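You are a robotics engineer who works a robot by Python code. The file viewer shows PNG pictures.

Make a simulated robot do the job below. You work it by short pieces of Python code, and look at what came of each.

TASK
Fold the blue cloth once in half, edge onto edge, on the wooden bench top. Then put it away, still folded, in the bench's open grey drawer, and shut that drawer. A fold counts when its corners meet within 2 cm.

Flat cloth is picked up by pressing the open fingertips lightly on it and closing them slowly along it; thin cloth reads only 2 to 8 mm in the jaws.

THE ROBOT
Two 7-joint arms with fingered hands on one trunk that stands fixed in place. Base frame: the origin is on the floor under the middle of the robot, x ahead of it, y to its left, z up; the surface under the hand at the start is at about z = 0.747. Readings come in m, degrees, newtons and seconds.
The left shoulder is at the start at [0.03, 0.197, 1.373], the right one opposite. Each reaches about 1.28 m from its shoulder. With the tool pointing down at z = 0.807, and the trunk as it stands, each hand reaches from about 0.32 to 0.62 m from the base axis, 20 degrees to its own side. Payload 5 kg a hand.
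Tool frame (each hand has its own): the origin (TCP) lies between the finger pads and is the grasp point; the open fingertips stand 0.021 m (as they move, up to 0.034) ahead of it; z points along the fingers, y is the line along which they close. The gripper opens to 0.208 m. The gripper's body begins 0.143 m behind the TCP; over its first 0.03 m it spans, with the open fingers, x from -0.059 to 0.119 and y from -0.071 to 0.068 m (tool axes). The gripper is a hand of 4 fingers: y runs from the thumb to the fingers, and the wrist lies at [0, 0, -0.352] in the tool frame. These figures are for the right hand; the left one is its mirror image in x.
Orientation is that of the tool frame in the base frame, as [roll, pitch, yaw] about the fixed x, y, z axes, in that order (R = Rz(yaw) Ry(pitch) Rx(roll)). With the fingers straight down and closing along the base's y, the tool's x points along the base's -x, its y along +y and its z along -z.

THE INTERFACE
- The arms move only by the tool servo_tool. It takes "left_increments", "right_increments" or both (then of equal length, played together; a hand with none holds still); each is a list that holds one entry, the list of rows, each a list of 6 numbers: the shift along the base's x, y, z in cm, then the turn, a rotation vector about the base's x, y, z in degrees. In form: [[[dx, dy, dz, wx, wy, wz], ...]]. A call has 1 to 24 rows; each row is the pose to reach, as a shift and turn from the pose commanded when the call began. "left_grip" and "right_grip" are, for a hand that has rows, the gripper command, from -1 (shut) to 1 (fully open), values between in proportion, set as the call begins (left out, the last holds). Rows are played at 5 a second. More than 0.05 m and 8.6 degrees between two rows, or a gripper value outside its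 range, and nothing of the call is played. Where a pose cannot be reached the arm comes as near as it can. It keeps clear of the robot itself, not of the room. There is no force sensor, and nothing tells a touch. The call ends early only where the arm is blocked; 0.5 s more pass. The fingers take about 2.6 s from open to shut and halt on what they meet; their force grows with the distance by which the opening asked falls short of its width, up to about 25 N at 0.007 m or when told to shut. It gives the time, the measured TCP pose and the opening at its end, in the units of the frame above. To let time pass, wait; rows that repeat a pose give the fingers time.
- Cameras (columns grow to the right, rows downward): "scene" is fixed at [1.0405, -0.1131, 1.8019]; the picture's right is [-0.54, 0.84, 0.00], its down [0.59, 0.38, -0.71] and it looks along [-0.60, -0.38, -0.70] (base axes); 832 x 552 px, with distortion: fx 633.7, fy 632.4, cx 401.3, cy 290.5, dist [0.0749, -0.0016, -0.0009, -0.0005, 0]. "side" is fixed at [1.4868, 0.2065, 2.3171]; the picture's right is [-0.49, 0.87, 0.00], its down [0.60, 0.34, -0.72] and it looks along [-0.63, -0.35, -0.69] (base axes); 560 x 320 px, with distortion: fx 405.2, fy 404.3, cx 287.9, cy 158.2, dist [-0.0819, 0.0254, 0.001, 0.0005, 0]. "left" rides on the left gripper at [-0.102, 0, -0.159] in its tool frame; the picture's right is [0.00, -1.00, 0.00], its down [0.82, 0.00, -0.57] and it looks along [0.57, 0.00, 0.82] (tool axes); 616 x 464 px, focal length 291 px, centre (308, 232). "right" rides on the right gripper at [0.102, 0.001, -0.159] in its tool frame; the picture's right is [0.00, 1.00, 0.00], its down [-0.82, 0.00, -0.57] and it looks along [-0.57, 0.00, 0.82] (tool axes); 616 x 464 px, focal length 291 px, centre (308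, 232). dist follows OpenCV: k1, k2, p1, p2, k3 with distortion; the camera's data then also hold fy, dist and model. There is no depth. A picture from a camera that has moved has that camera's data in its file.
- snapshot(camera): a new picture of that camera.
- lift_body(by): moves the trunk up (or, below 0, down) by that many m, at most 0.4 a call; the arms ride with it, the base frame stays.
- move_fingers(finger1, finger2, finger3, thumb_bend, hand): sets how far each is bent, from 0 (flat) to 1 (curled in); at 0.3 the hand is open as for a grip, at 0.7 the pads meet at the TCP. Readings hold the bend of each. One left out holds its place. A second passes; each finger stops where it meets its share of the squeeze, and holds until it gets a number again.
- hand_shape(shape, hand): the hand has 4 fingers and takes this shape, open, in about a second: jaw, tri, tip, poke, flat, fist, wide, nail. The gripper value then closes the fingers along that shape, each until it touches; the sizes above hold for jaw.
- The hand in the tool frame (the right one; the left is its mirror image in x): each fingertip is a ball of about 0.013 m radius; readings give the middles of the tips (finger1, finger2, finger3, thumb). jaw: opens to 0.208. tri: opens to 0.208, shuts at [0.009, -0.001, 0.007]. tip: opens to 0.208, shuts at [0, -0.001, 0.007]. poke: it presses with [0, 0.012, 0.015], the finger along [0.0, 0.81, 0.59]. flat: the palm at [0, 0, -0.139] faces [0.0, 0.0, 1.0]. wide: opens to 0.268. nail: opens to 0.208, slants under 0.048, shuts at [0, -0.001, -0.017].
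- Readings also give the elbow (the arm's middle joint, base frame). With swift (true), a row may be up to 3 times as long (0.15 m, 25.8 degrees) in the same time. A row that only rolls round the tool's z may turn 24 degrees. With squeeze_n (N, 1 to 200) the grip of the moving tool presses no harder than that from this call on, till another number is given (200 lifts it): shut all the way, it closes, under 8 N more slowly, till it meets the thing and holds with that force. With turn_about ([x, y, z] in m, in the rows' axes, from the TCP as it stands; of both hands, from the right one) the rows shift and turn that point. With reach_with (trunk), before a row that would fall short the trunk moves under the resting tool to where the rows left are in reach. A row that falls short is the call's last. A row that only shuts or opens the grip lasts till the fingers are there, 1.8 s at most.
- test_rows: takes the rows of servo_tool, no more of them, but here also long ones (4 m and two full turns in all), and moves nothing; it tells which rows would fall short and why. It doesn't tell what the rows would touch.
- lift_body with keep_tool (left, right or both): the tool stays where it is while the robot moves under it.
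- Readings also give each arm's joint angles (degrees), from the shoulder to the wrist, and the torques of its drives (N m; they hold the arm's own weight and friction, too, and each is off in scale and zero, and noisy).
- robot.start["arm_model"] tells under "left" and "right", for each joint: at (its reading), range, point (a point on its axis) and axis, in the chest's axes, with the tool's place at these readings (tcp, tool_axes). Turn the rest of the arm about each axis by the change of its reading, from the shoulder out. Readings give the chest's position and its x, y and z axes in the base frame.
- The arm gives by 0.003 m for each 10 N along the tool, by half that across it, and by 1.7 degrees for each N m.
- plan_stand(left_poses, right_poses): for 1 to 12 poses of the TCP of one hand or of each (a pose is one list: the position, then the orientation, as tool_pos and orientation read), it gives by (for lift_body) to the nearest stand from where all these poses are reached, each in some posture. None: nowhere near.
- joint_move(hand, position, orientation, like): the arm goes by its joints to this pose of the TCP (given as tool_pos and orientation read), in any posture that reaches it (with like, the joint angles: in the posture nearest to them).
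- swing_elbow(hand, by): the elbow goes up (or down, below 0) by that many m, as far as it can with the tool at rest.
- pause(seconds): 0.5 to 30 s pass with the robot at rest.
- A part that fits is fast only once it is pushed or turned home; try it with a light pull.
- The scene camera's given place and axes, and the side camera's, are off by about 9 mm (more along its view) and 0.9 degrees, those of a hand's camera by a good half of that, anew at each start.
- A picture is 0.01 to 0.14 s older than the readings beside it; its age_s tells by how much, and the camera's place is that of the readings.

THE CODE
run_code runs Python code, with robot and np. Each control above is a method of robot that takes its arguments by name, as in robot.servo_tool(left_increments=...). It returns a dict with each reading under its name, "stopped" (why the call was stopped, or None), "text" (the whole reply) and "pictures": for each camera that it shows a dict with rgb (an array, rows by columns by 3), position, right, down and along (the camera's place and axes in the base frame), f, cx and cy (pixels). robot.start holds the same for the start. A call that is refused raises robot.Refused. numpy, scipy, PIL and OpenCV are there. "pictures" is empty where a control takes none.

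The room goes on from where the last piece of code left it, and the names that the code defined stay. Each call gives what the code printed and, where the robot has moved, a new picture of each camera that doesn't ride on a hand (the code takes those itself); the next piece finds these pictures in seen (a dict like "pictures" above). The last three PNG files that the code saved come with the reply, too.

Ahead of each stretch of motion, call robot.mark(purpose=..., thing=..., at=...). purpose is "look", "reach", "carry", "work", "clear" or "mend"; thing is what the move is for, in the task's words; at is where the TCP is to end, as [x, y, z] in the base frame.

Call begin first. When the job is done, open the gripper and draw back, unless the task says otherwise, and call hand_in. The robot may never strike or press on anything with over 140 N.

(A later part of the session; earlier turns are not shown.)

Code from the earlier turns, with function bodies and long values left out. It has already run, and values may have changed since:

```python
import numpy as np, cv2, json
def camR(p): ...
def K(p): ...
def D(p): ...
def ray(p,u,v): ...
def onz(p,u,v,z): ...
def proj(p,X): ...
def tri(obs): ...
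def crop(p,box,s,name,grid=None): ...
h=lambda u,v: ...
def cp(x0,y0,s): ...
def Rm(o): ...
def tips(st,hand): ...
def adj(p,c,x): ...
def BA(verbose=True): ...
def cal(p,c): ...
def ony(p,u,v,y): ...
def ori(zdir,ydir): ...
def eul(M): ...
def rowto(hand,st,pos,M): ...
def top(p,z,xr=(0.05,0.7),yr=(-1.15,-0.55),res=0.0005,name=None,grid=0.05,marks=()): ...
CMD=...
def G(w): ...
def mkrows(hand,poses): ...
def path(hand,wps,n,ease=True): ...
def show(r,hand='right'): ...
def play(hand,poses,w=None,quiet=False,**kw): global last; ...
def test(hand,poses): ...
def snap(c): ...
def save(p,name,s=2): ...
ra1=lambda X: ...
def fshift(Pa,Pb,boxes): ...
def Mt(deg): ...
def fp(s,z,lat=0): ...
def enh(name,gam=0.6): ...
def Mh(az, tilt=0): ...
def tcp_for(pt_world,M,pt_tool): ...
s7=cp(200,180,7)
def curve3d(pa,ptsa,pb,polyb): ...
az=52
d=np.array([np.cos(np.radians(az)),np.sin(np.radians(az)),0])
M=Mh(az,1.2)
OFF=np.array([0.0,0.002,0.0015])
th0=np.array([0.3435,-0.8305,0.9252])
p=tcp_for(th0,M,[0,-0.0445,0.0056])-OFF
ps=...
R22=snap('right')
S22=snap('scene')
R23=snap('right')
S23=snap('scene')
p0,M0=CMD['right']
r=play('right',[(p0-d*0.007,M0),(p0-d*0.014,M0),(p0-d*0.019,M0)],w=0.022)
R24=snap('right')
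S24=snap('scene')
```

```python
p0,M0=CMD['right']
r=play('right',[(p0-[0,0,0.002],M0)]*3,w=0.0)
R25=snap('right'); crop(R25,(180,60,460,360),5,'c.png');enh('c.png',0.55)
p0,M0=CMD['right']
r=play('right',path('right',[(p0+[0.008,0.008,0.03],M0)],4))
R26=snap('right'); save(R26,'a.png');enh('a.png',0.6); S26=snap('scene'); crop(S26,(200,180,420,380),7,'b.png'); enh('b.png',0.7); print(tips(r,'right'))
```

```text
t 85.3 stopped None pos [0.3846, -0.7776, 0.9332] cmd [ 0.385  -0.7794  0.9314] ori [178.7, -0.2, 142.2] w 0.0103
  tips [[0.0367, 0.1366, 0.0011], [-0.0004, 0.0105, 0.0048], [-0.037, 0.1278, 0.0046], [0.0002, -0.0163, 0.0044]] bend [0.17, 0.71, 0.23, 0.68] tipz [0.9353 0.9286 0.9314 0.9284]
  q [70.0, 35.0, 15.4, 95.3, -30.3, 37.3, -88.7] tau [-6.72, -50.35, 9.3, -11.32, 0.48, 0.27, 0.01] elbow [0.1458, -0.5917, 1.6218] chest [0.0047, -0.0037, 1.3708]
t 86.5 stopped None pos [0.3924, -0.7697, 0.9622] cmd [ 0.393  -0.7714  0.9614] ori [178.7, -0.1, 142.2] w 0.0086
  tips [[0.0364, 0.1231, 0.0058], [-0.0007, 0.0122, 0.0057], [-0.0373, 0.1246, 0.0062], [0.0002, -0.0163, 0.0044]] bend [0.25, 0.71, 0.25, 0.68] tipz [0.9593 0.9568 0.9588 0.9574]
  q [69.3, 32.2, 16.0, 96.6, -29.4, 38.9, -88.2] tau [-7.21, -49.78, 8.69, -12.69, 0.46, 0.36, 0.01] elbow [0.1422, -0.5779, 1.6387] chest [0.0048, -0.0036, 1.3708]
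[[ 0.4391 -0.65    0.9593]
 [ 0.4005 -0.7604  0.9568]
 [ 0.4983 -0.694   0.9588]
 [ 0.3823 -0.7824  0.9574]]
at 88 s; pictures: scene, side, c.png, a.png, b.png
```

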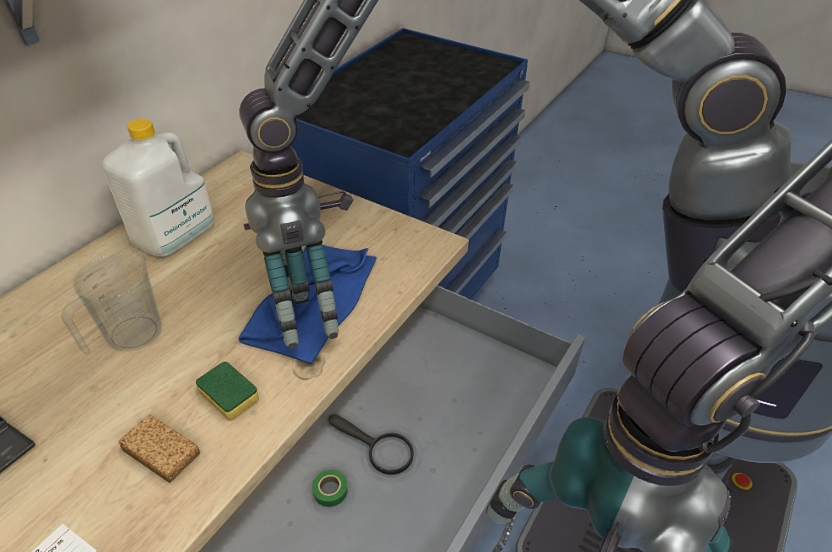

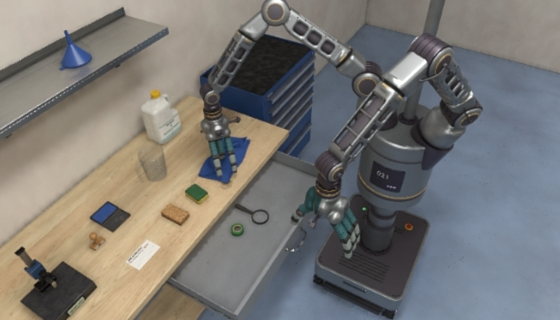

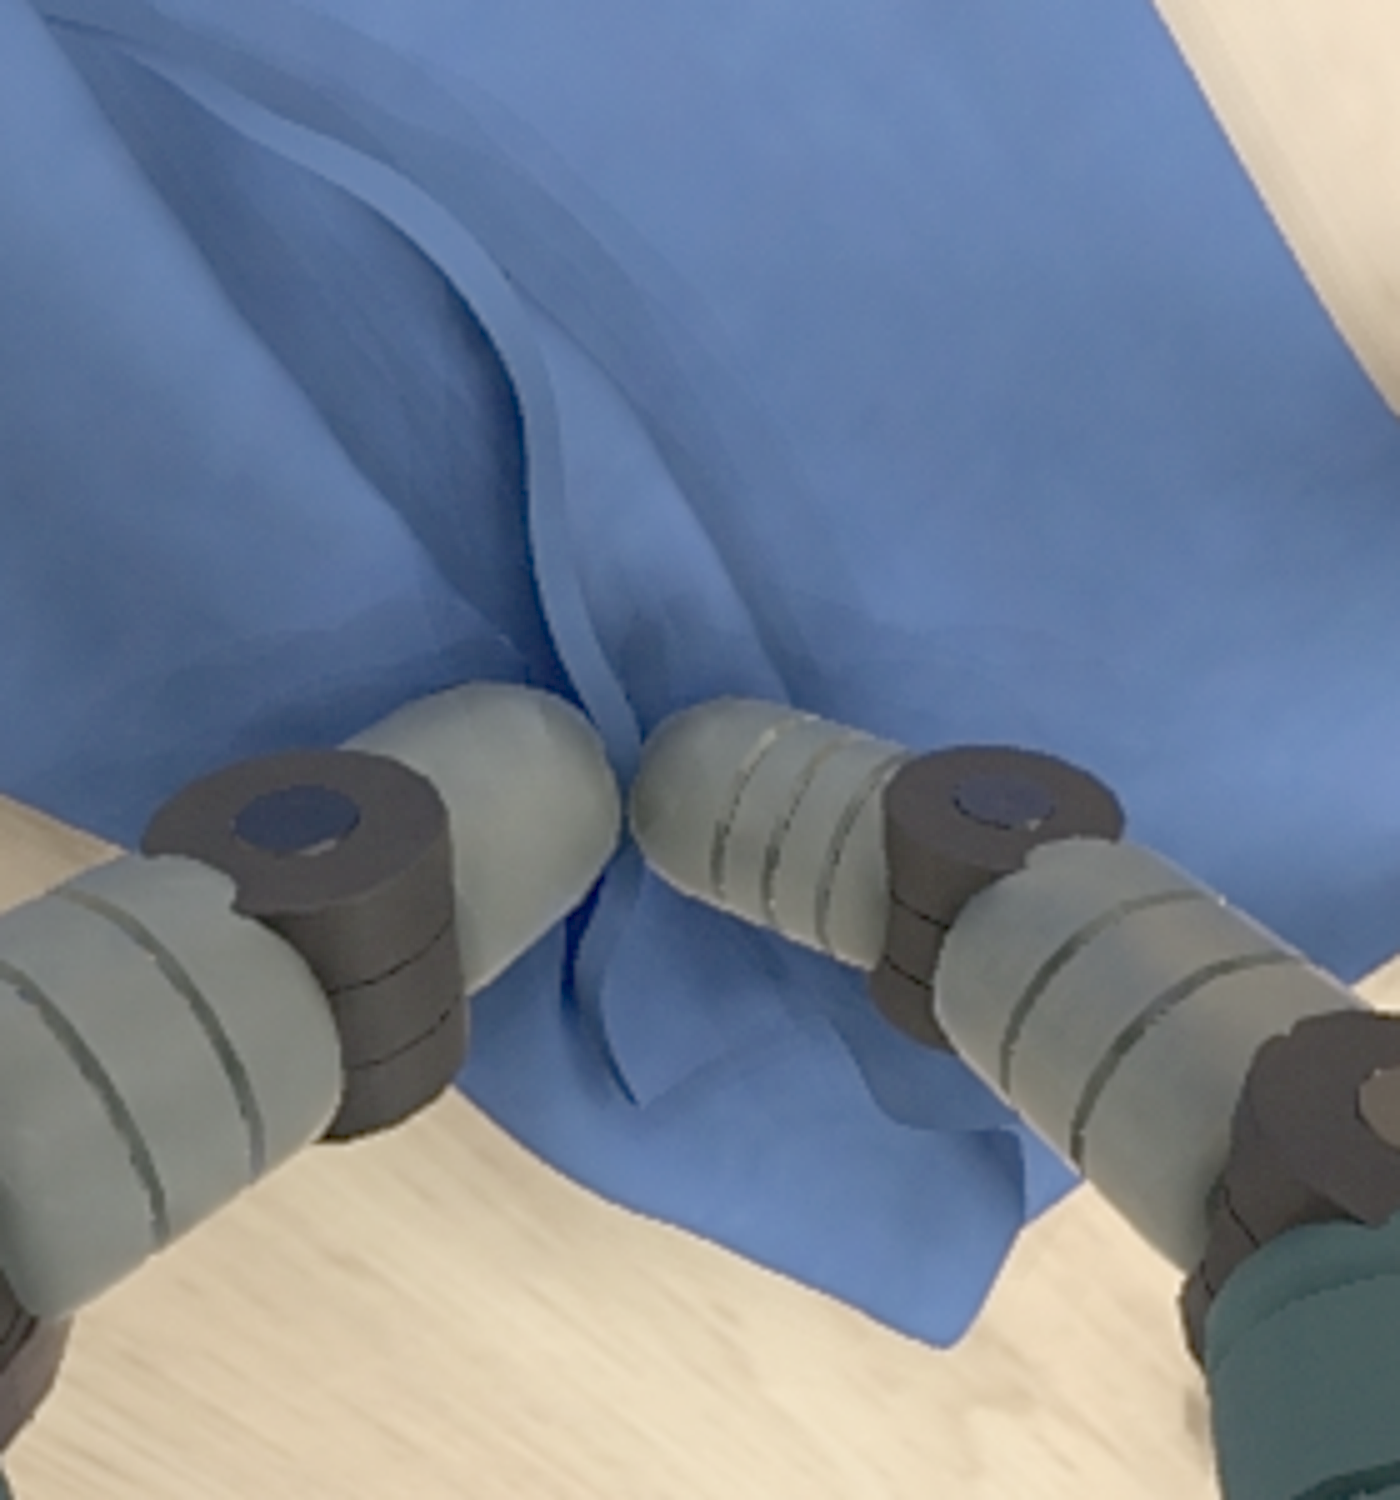

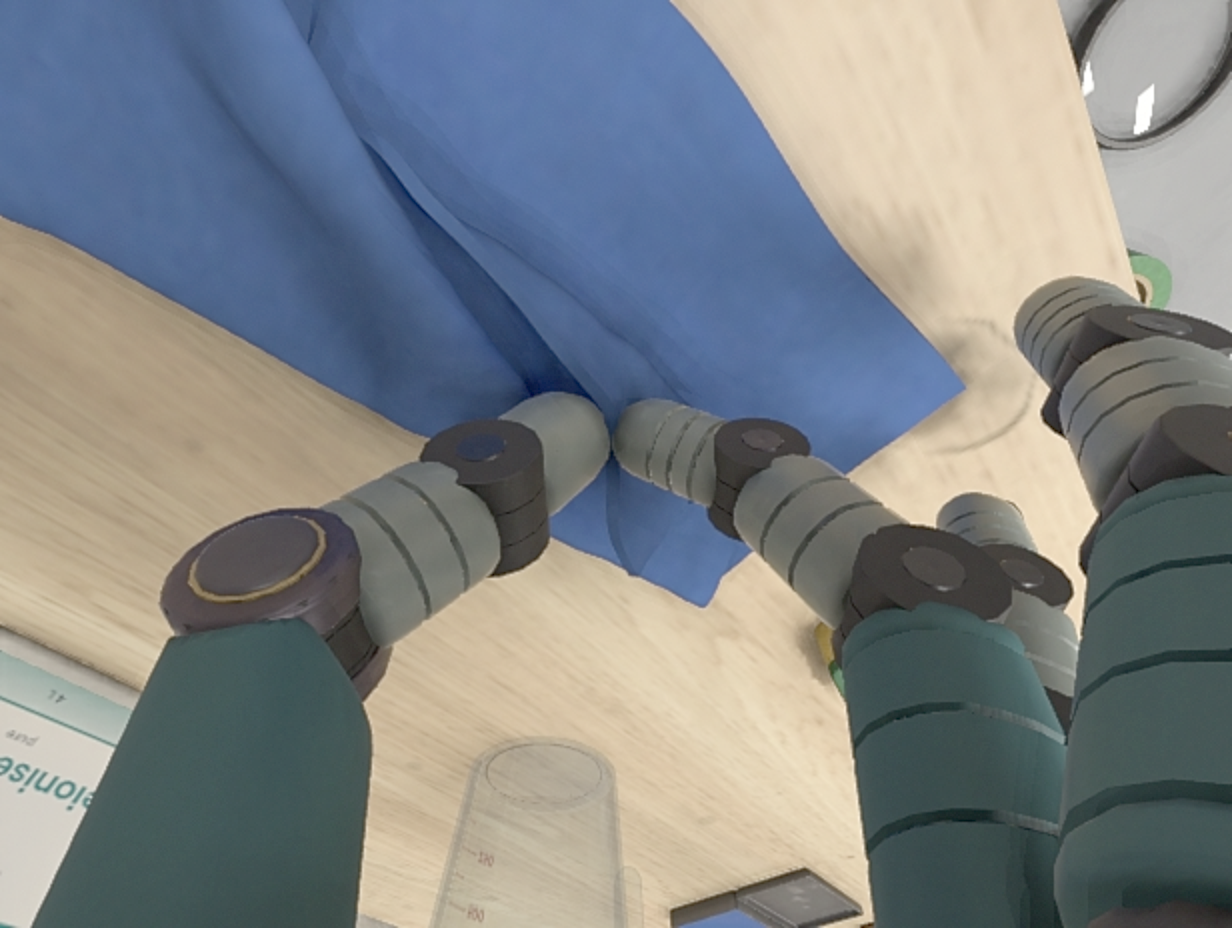

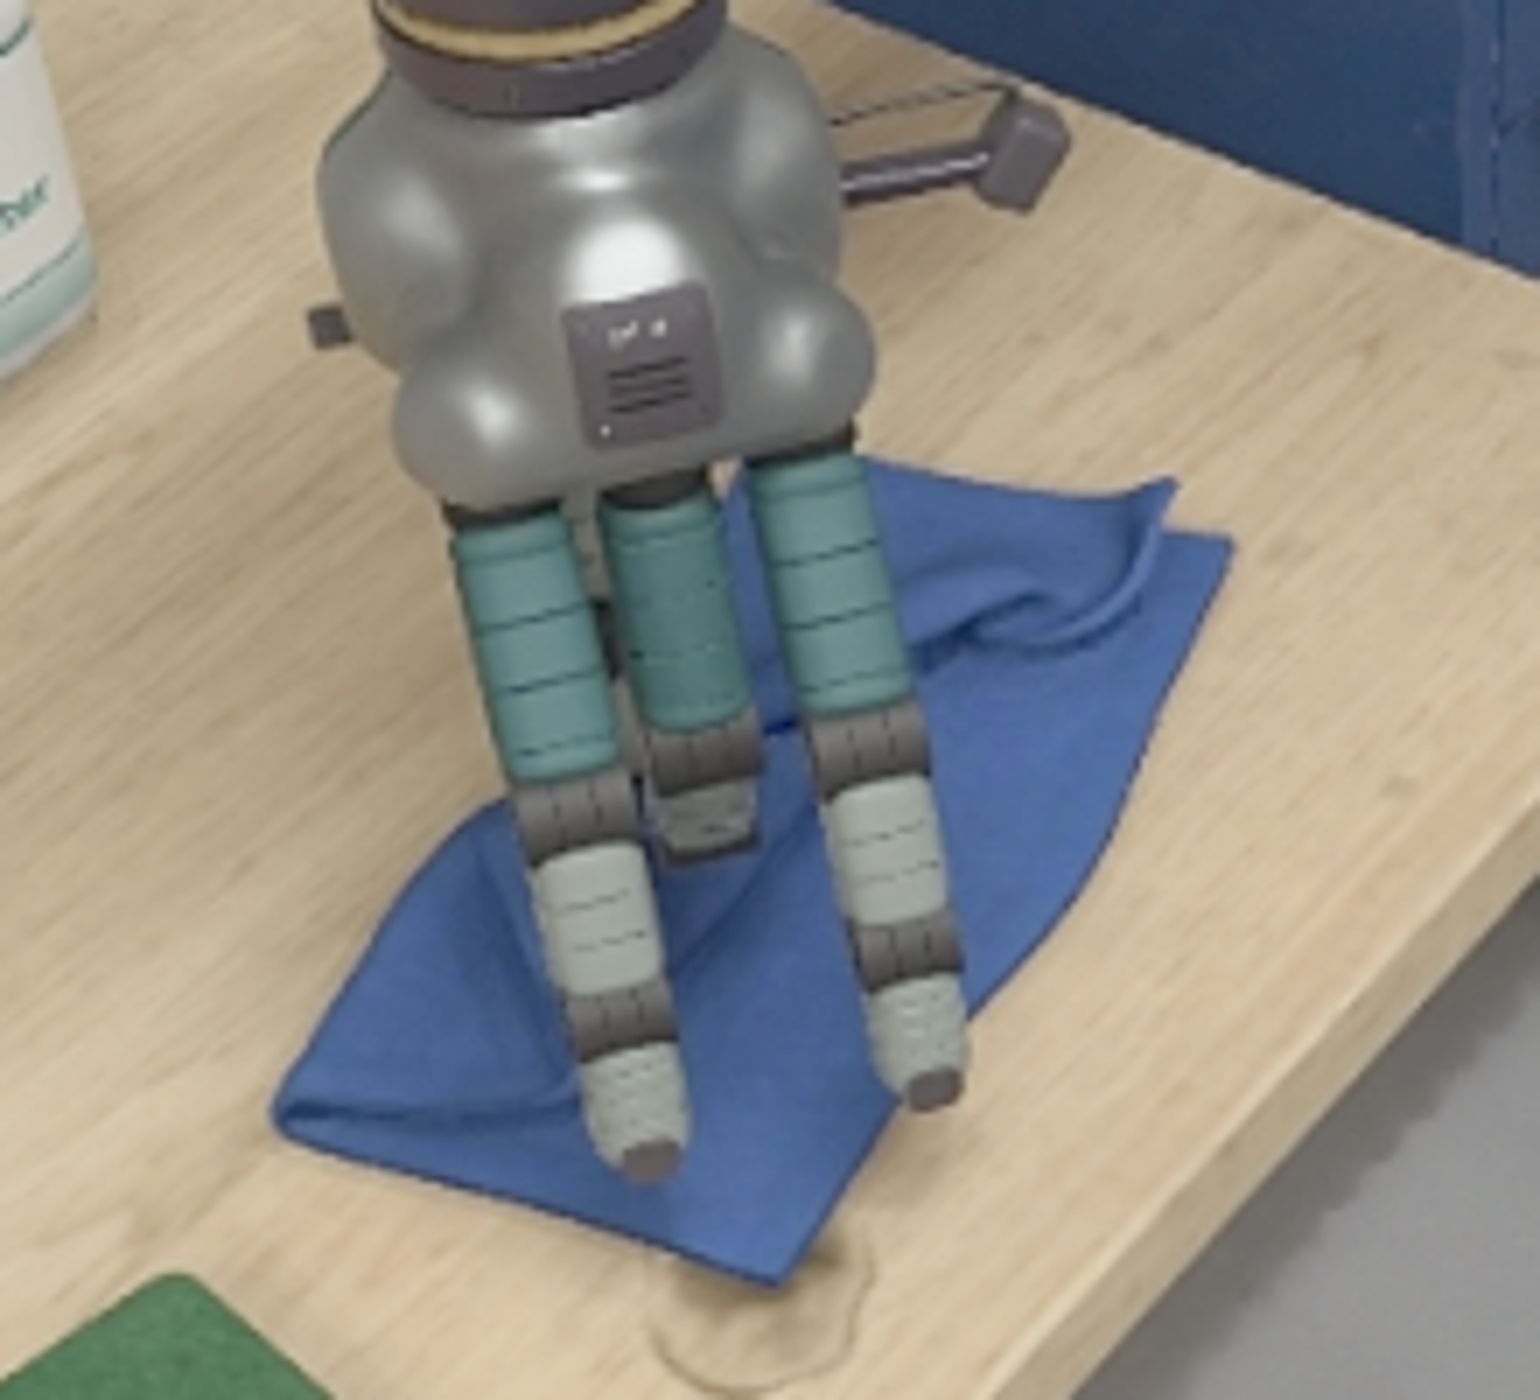

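```python
Sc,Rc=cal(S26,'scene'),cal(R26,'right')
C26,e=tri([(Sc,*s7(778,1286)),(Rc,*h(967,388))]); print('C',C26,e)
E1,e=tri([(Sc,*s7(269,1115)),(Rc,*h(706,606))]); print('E1',E1,e,np.linalg.norm((E1-C26)[:2]))
D26=onz(Sc,*s7(1234,541),0.9075); print('D',D26,np.linalg.norm(D26-C26), 'Btip',[onz(Sc,*s7(1177,479),z) for z in (0.92,0.93)])
print('A?',[onz(Rc,*h(632,577),z) for z in (0.93,0.94,0.95,0.96)])
top(Sc,0.909,xr=(0.12,0.56),yr=(-0.93,-0.63),res=0.0003,name='b.png',marks=tips(r,'right')); enh('b.png')
top(Rc,0.909,xr=(0.12,0.56),yr=(-0.93,-0.63),res=0.0003,name='c.png',marks=tips(r,'right')); enh('c.png')
crop(R26,(240,170,400,320),8,'a.png');enh('a.png',0.55)
```

```text
C [ 0.4874 -0.6666  0.9055] [0.0002, 0.0002]
E1 [ 0.5196 -0.8135  0.9144] [0.0, 0.0] 0.1503404205615129
D [ 0.1746 -0.7369  0.9075] 0.3206046798128809 Btip [array([ 0.1716, -0.7602,  0.92  ]), array([ 0.1813, -0.7529,  0.93  ])]
A? [array([ 0.467 , -0.8204,  0.93  ]), array([ 0.4586, -0.8145,  0.94  ]), array([ 0.4502, -0.8086,  0.95  ]), array([ 0.4418, -0.8026,  0.96  ])]
at 88 s; pictures: b.png, c.png, a.png
```

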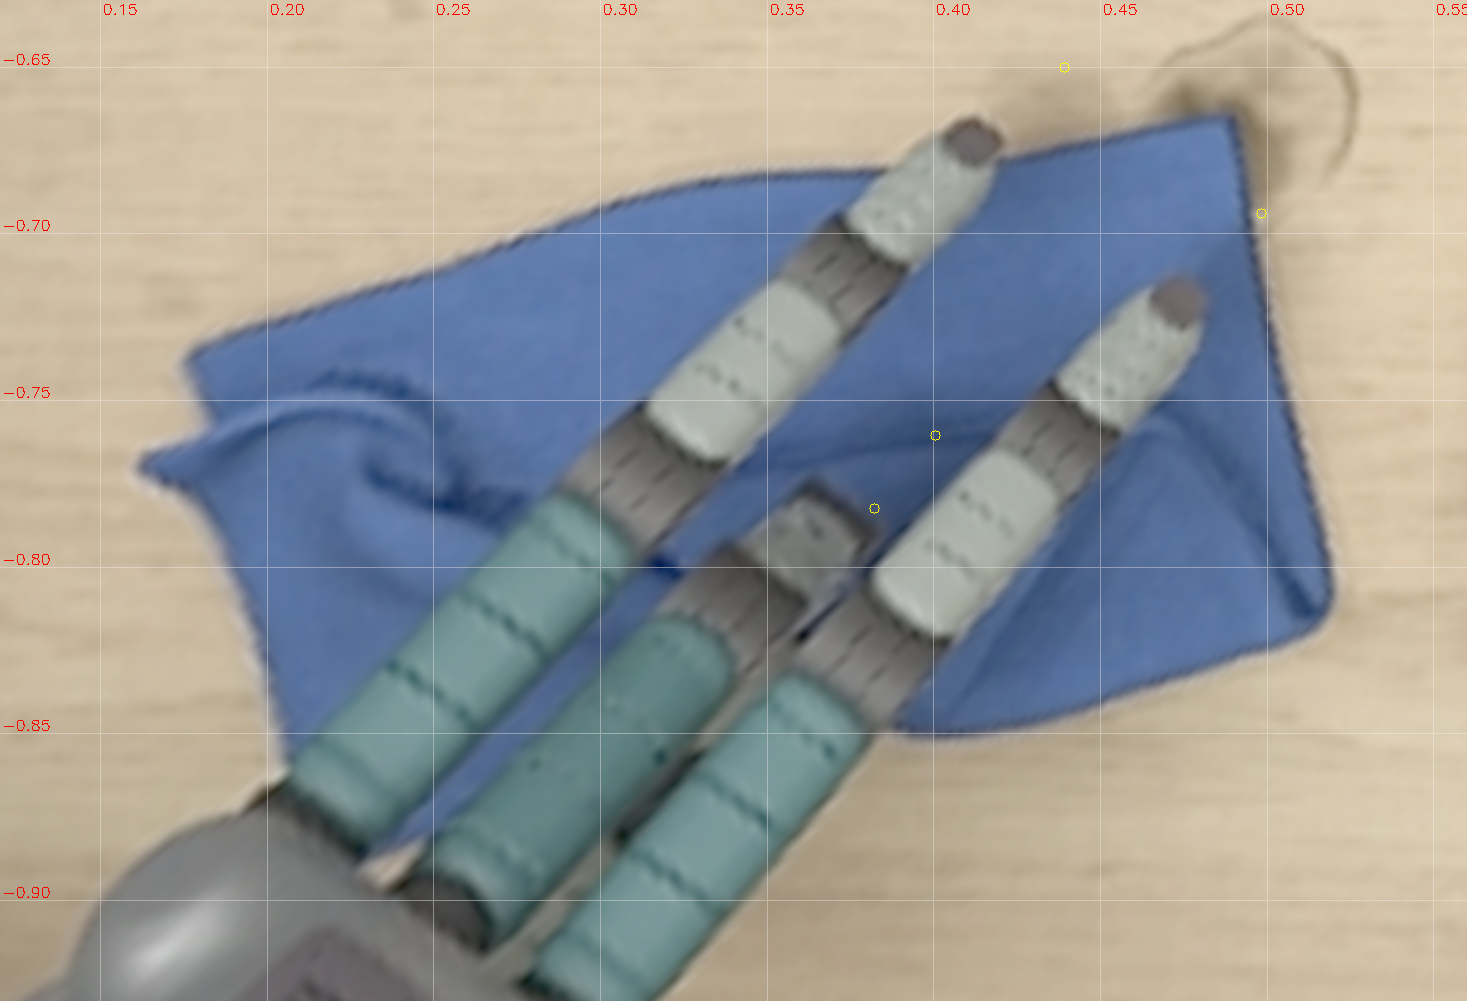

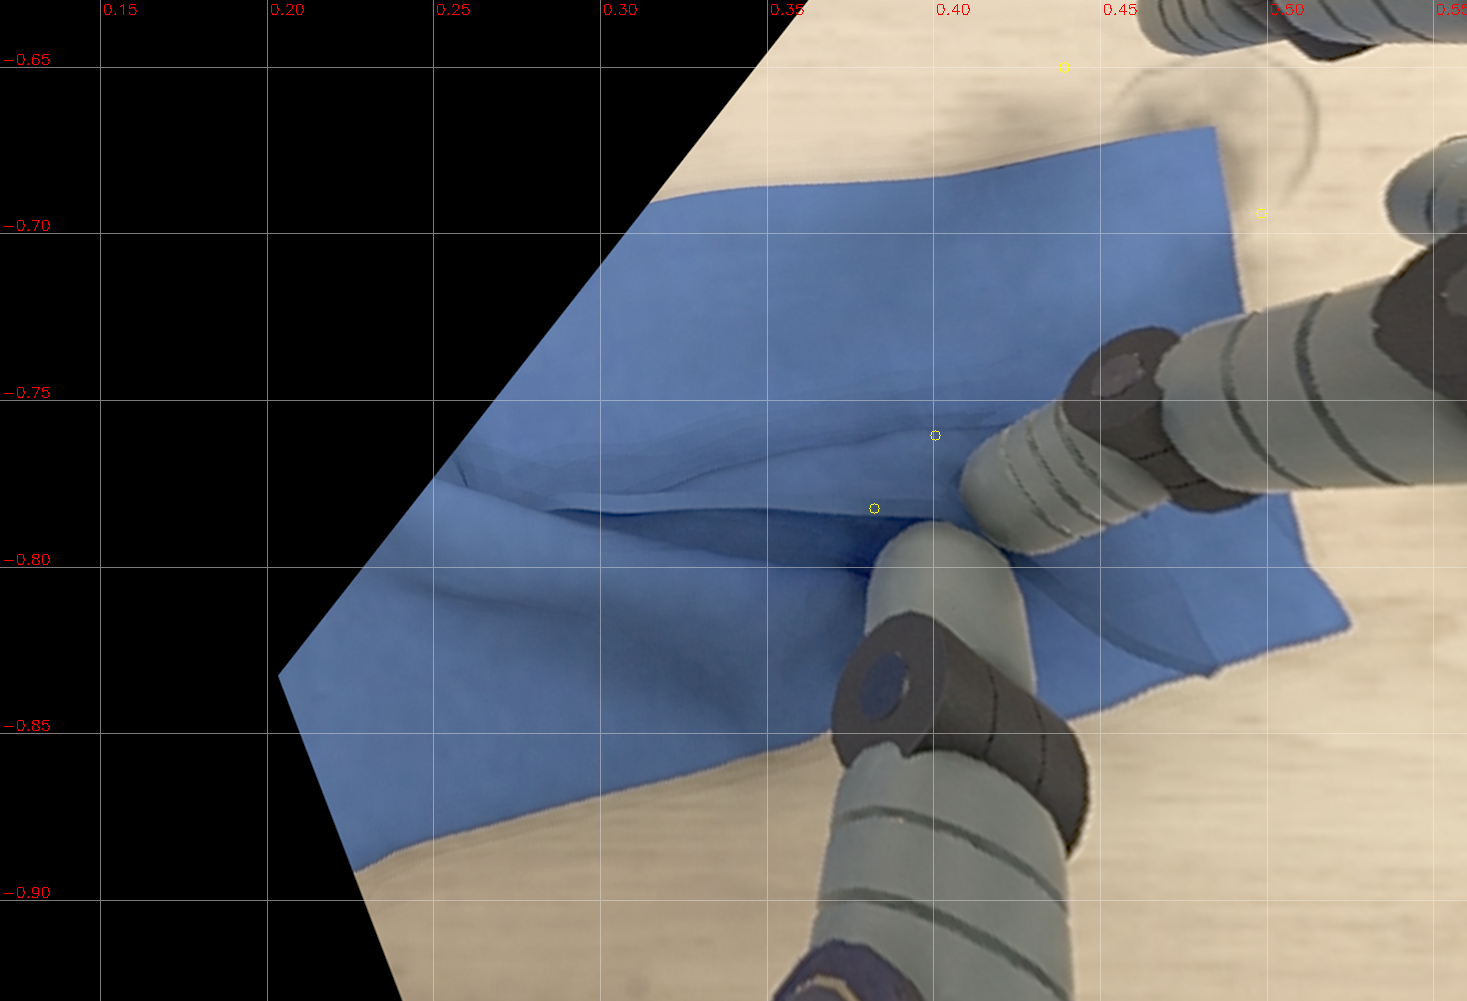

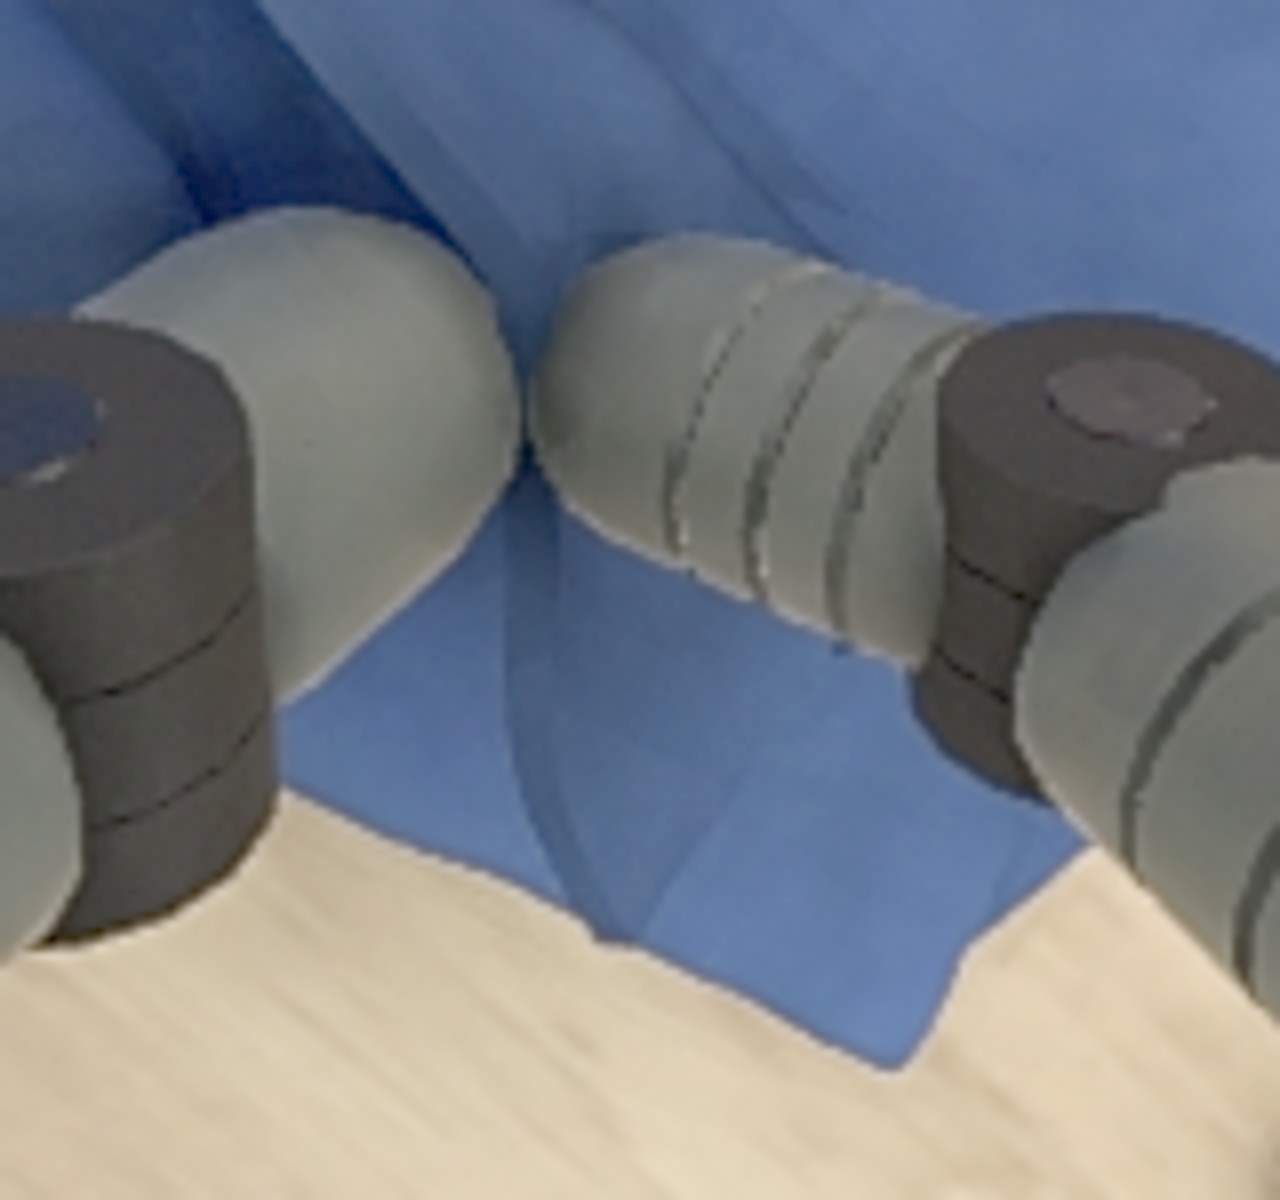

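```python
def frame(Dp,Cp):
    u=(Cp-Dp)*[1,1,0];u/=np.linalg.norm(u);n=np.array([-u[1],u[0],0]); return lambda a,b,z:np.r_[(Dp+u*a+n*b)[:2],z]
F=frame(D26,C26); OFF=np.array([-0.0005,0.0017,0.001]); PIN=[0,-0.001,0.005]
def pin(a,b,z,az,t=1.5): M=Mh(az,t); return (tcp_for(F(a,b,z),M,PIN)-OFF,M)
robot.mark(purpose='work',thing='blue cloth (top edge onto lower edge)',at=list(map(float,pin(0.26,-0.015,0.93,98)[0])))
ps=path('right',[pin(0.225,-0.068,0.967,68),pin(0.249,-0.043,0.956,88)],9)
r=play('right',ps)
R27=snap('right'); save(R27,'a.png');enh('a.png',0.6); S27=snap('scene'); crop(S27,(200,180,420,380),7,'b.png'); enh('b.png',0.7); print(tips(r,'right'))
```

```text
t 89.9 stopped None pos [0.4271, -0.7209, 0.9622] cmd [ 0.4275 -0.7251  0.96  ] ori [178.3, -0.2, 178.1] w 0.0085
  tips [[0.0364, 0.1231, 0.0058], [-0.0007, 0.0122, 0.0057], [-0.0373, 0.1246, 0.0062], [0.0002, -0.0163, 0.0044]] bend [0.25, 0.71, 0.25, 0.68] tipz [0.9602 0.9569 0.9596 0.9573]
  q [70.3, 33.3, 23.7, 99.1, -38.2, 41.0, -112.3] tau [-6.44, -48.89, 10.16, -11.04, 0.15, 0.57, 0.1] elbow [0.1434, -0.5821, 1.6359] chest [0.0046, -0.0037, 1.3703]
[[ 0.3948 -0.5965  0.9602]
 [ 0.4282 -0.7086  0.9569]
 [ 0.4685 -0.5975  0.9596]
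 [ 0.4263 -0.737   0.9573]]
at 91 s; pictures: scene, side, a.png, b.png
```

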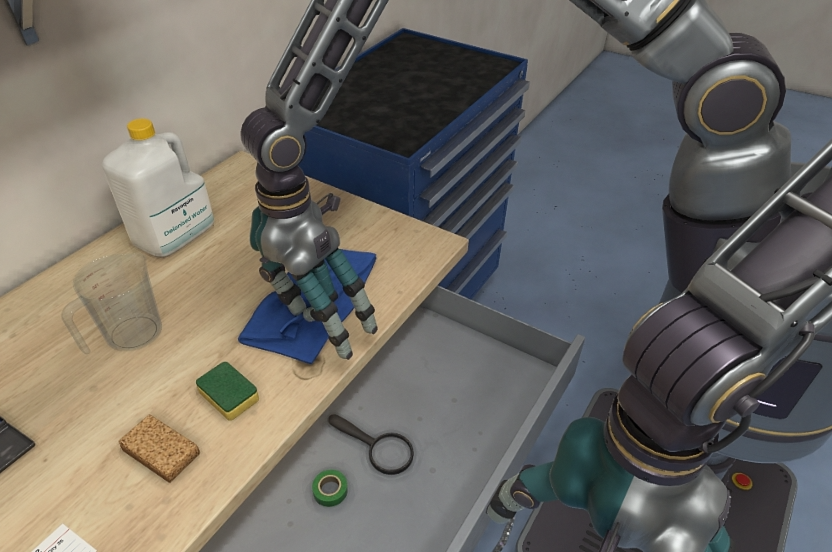

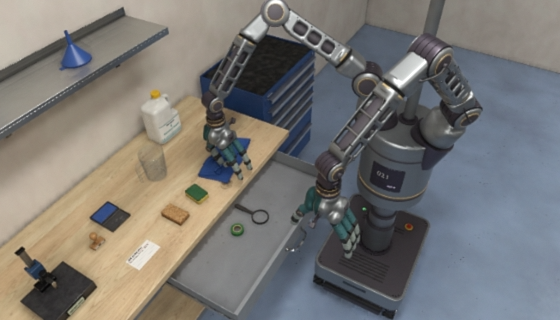

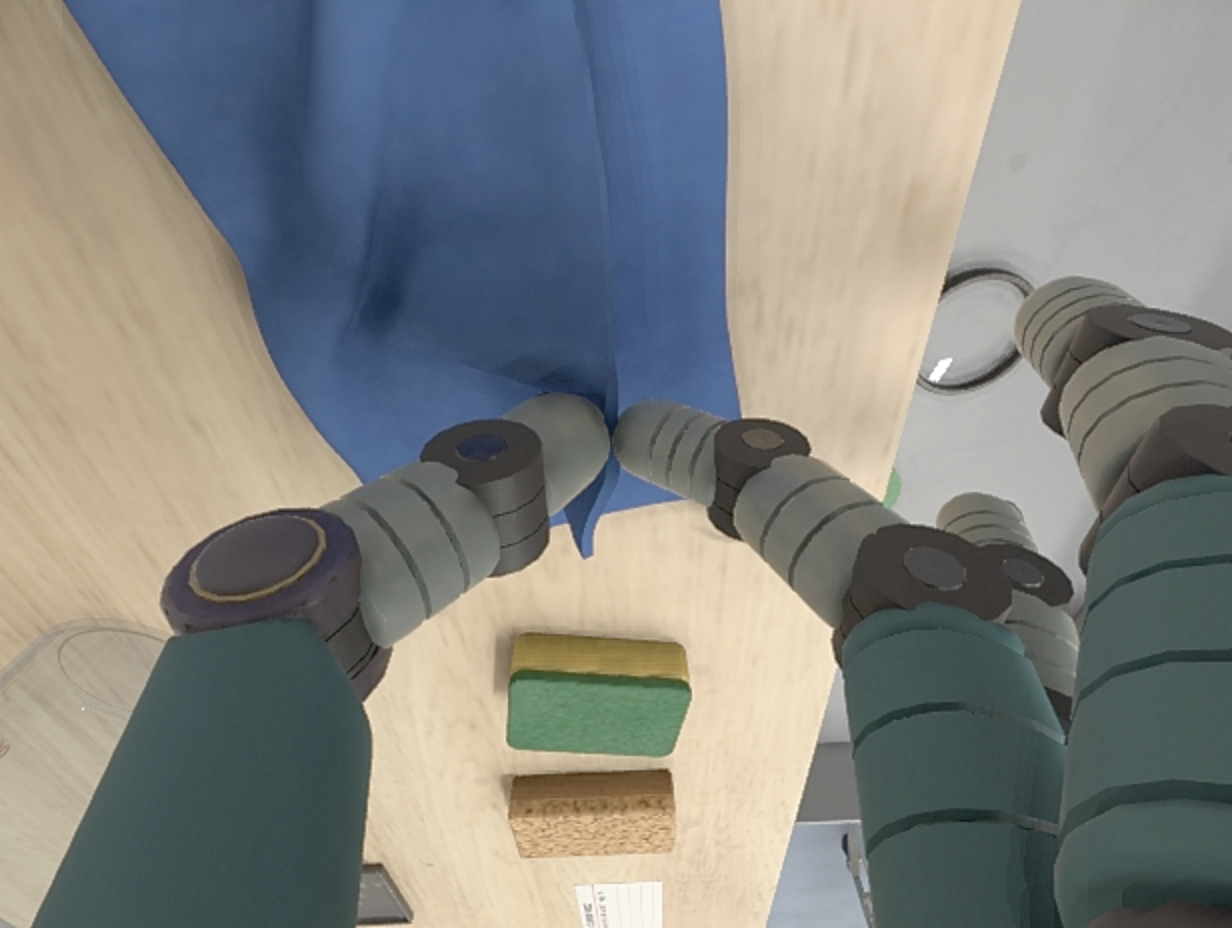

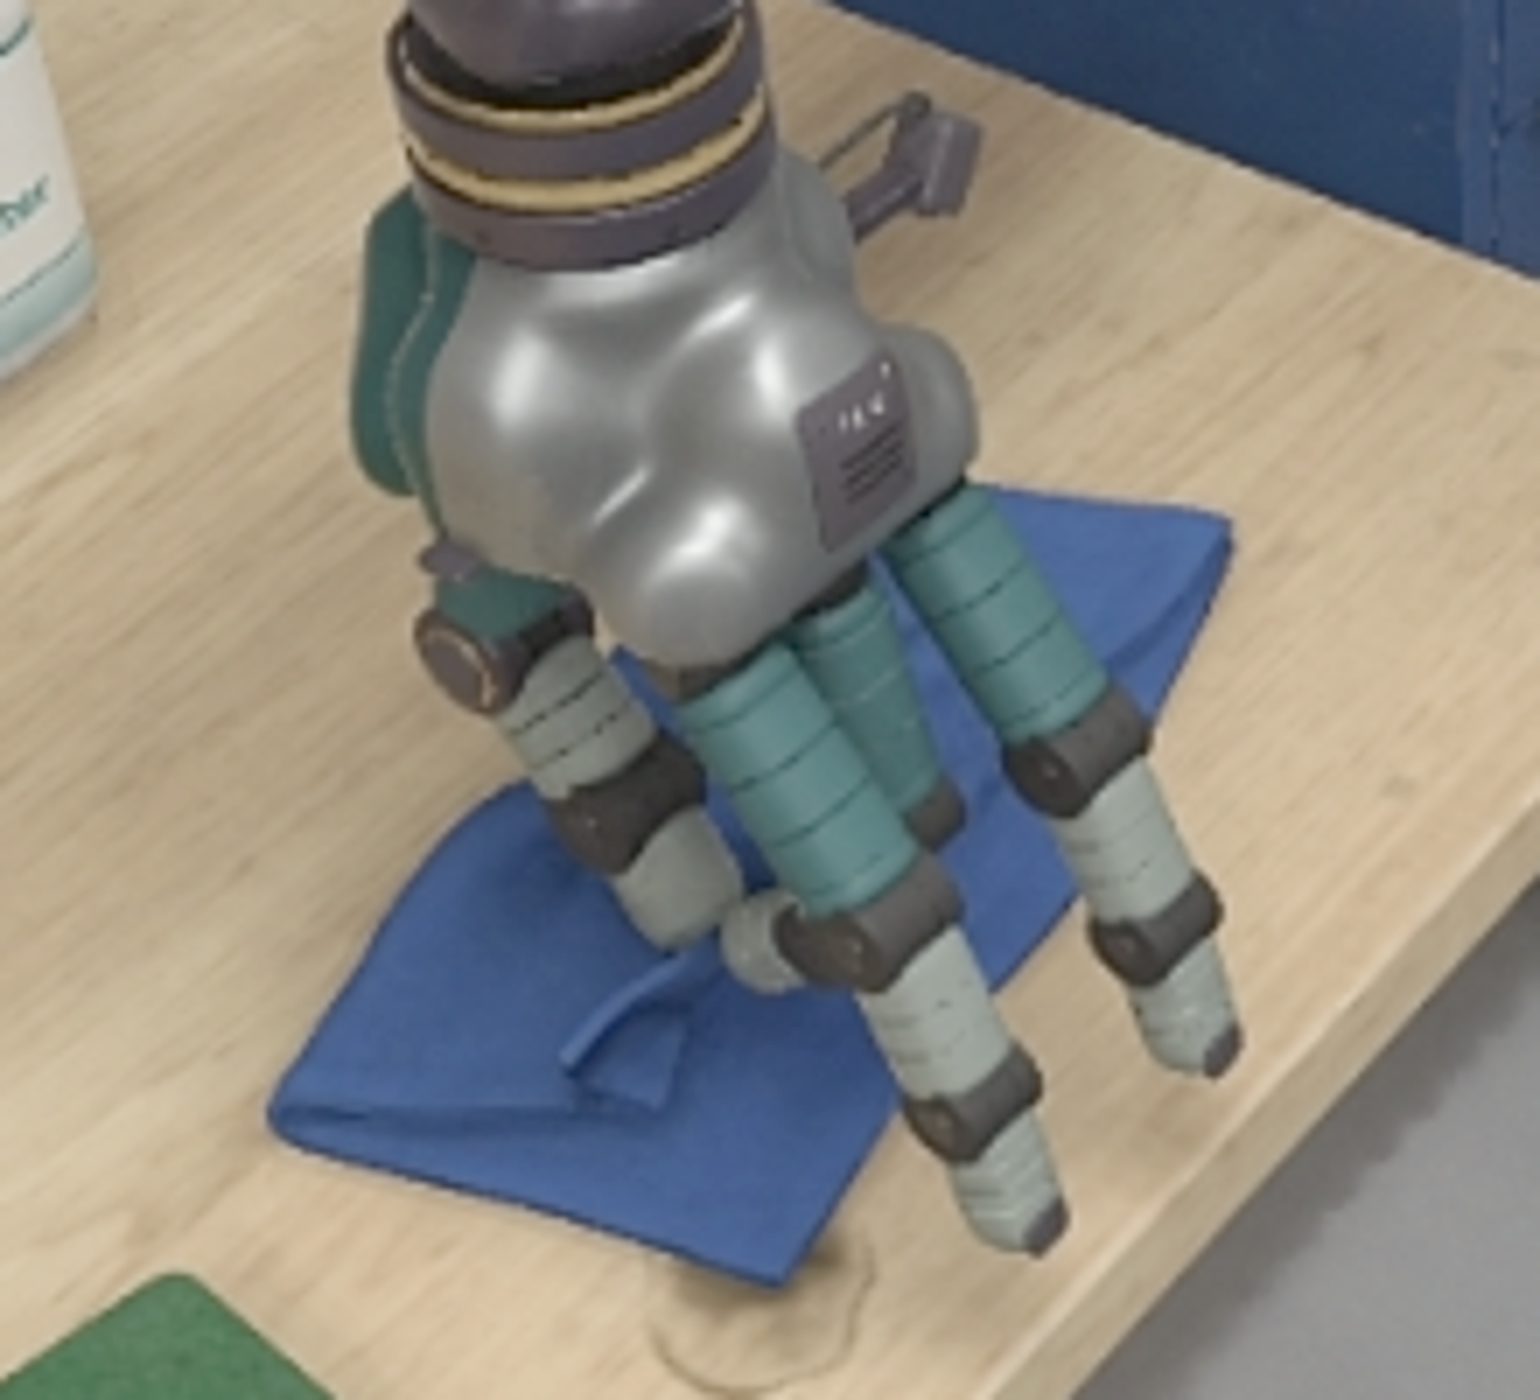

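```python
Sc,Rc=cal(S27,'scene'),cal(R27,'right')
A27,e=tri([(Sc,*s7(563,1060)),(Rc,*h(588,558))]); pc=tips(r,'right')[[1,3]].mean(0); print('A',A27,e,'pinch',pc,np.linalg.norm(A27-pc))
print('C',onz(Sc,*s7(783,1287),0.9065),'E1',onz(Sc,*s7(266,1115),0.9145))
top(Sc,0.909,xr=(0.12,0.56),yr=(-0.93,-0.63),res=0.0003,name='b.png',marks=tips(r,'right')); enh('b.png')
top(Rc,0.909,xr=(0.12,0.56),yr=(-0.93,-0.63),res=0.0003,name='c.png',marks=tips(r,'right')); enh('c.png')
```

```text
A [ 0.4853 -0.7338  0.9514] [0.0001, 0.0001] pinch [ 0.4273 -0.7228  0.9571] 0.059389818508517885
C [ 0.4875 -0.6645  0.9065] E1 [ 0.5201 -0.8141  0.9145]
at 91 s; pictures: b.png, c.png
```

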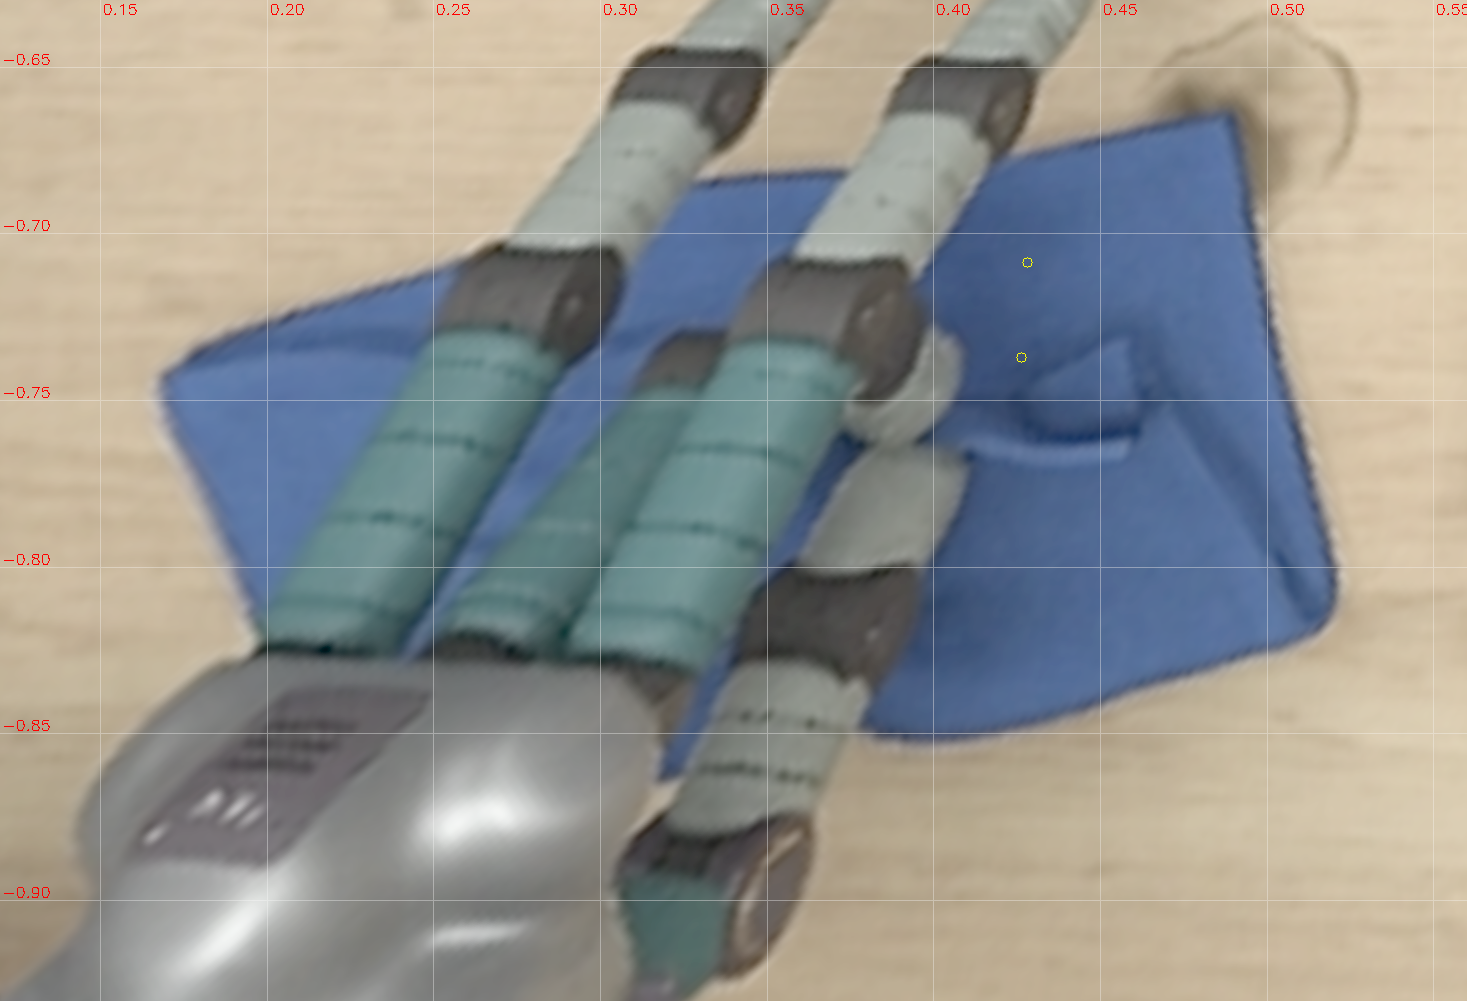

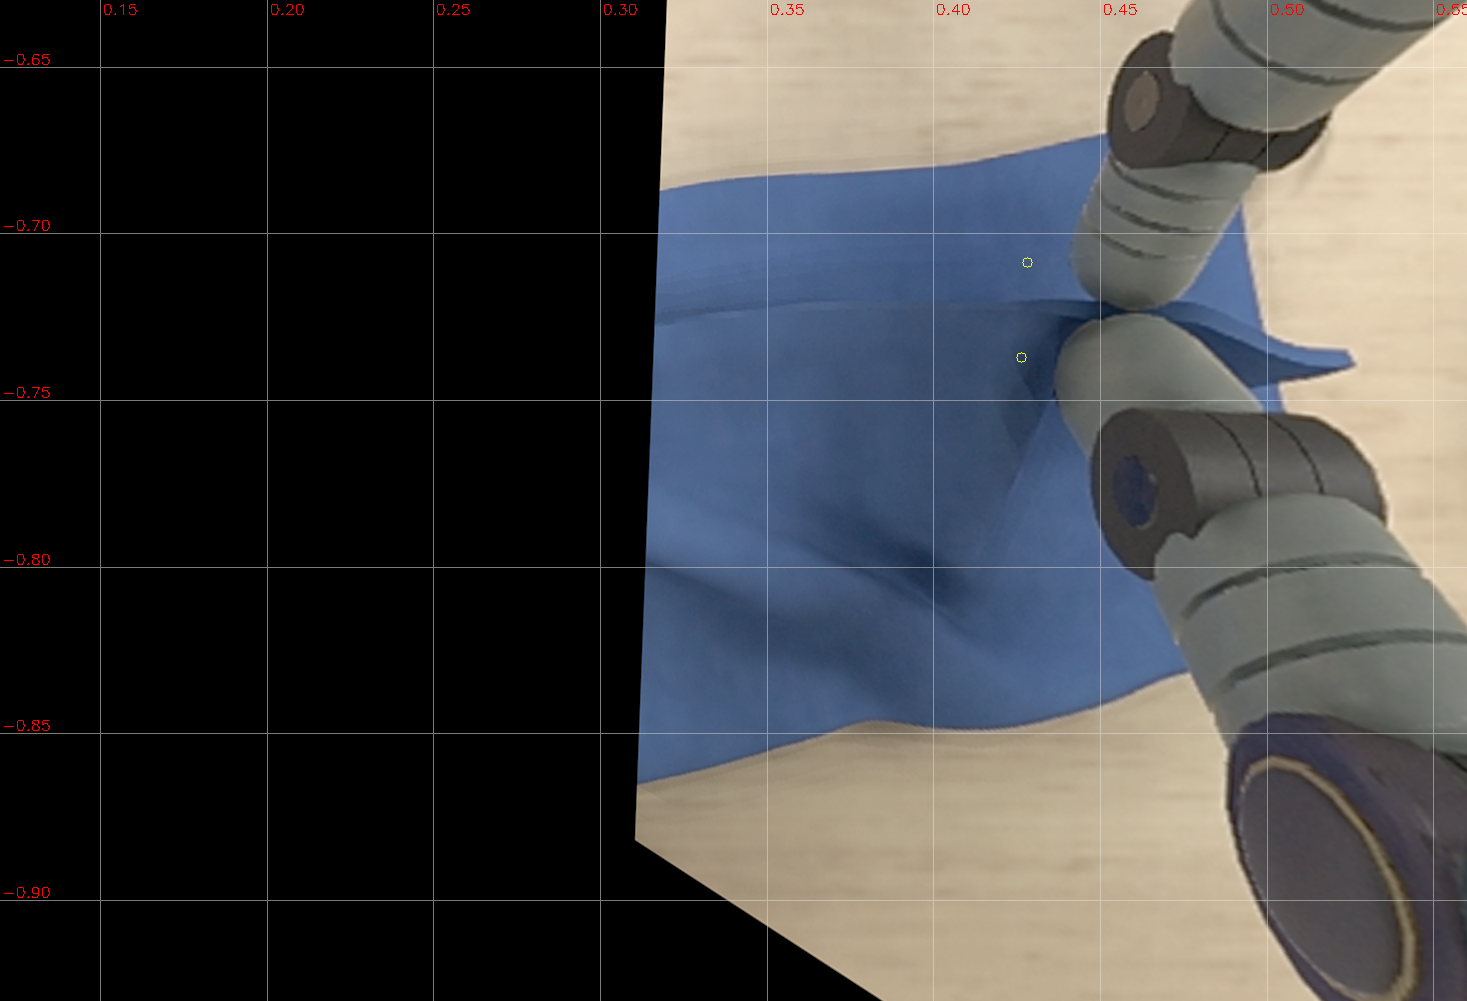

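```python
F=frame(D26,np.array([0.4875,-0.6655,0.9065])); OFF=np.array([-0.0005,0.003,0.0018])
ps=path('right',[pin(0.259,-0.025,0.947,99),pin(0.264,-0.011,0.932,106)],7)
r=play('right',ps)
R28=snap('right'); save(R28,'a.png');enh('a.png',0.6); S28=snap('scene'); crop(S28,(200,200,420,390),7,'b.png'); enh('b.png',0.7); print(tips(r,'right'))
top(cal(S28,'scene'),0.909,xr=(0.12,0.56),yr=(-0.93,-0.63),res=0.0003,name='c.png',marks=tips(r,'right')); enh('c.png')
```

```text
t 96.3 stopped None pos [0.4337, -0.6878, 0.9383] cmd [ 0.4347 -0.6911  0.9352] ori [178.4, 0.1, -164.2] w 0.0085
  tips [[0.0364, 0.1231, 0.0058], [-0.0007, 0.0122, 0.0057], [-0.0373, 0.1246, 0.0062], [0.0002, -0.0163, 0.0044]] bend [0.25, 0.71, 0.25, 0.68] tipz [0.9359 0.9329 0.9356 0.9334]
  q [69.4, 35.0, 24.9, 102.3, -44.3, 38.9, -122.5] tau [-6.92, -48.29, 11.07, -9.43, 0.34, 0.38, 0.0] elbow [0.1548, -0.5855, 1.6239] chest [0.0049, -0.0035, 1.3703]
[[ 0.3651 -0.5792  0.9359]
 [ 0.431  -0.6757  0.9329]
 [ 0.4356 -0.5576  0.9356]
 [ 0.4379 -0.7034  0.9334]]
at 96 s; pictures: scene, side, a.png, b.png, c.png
```

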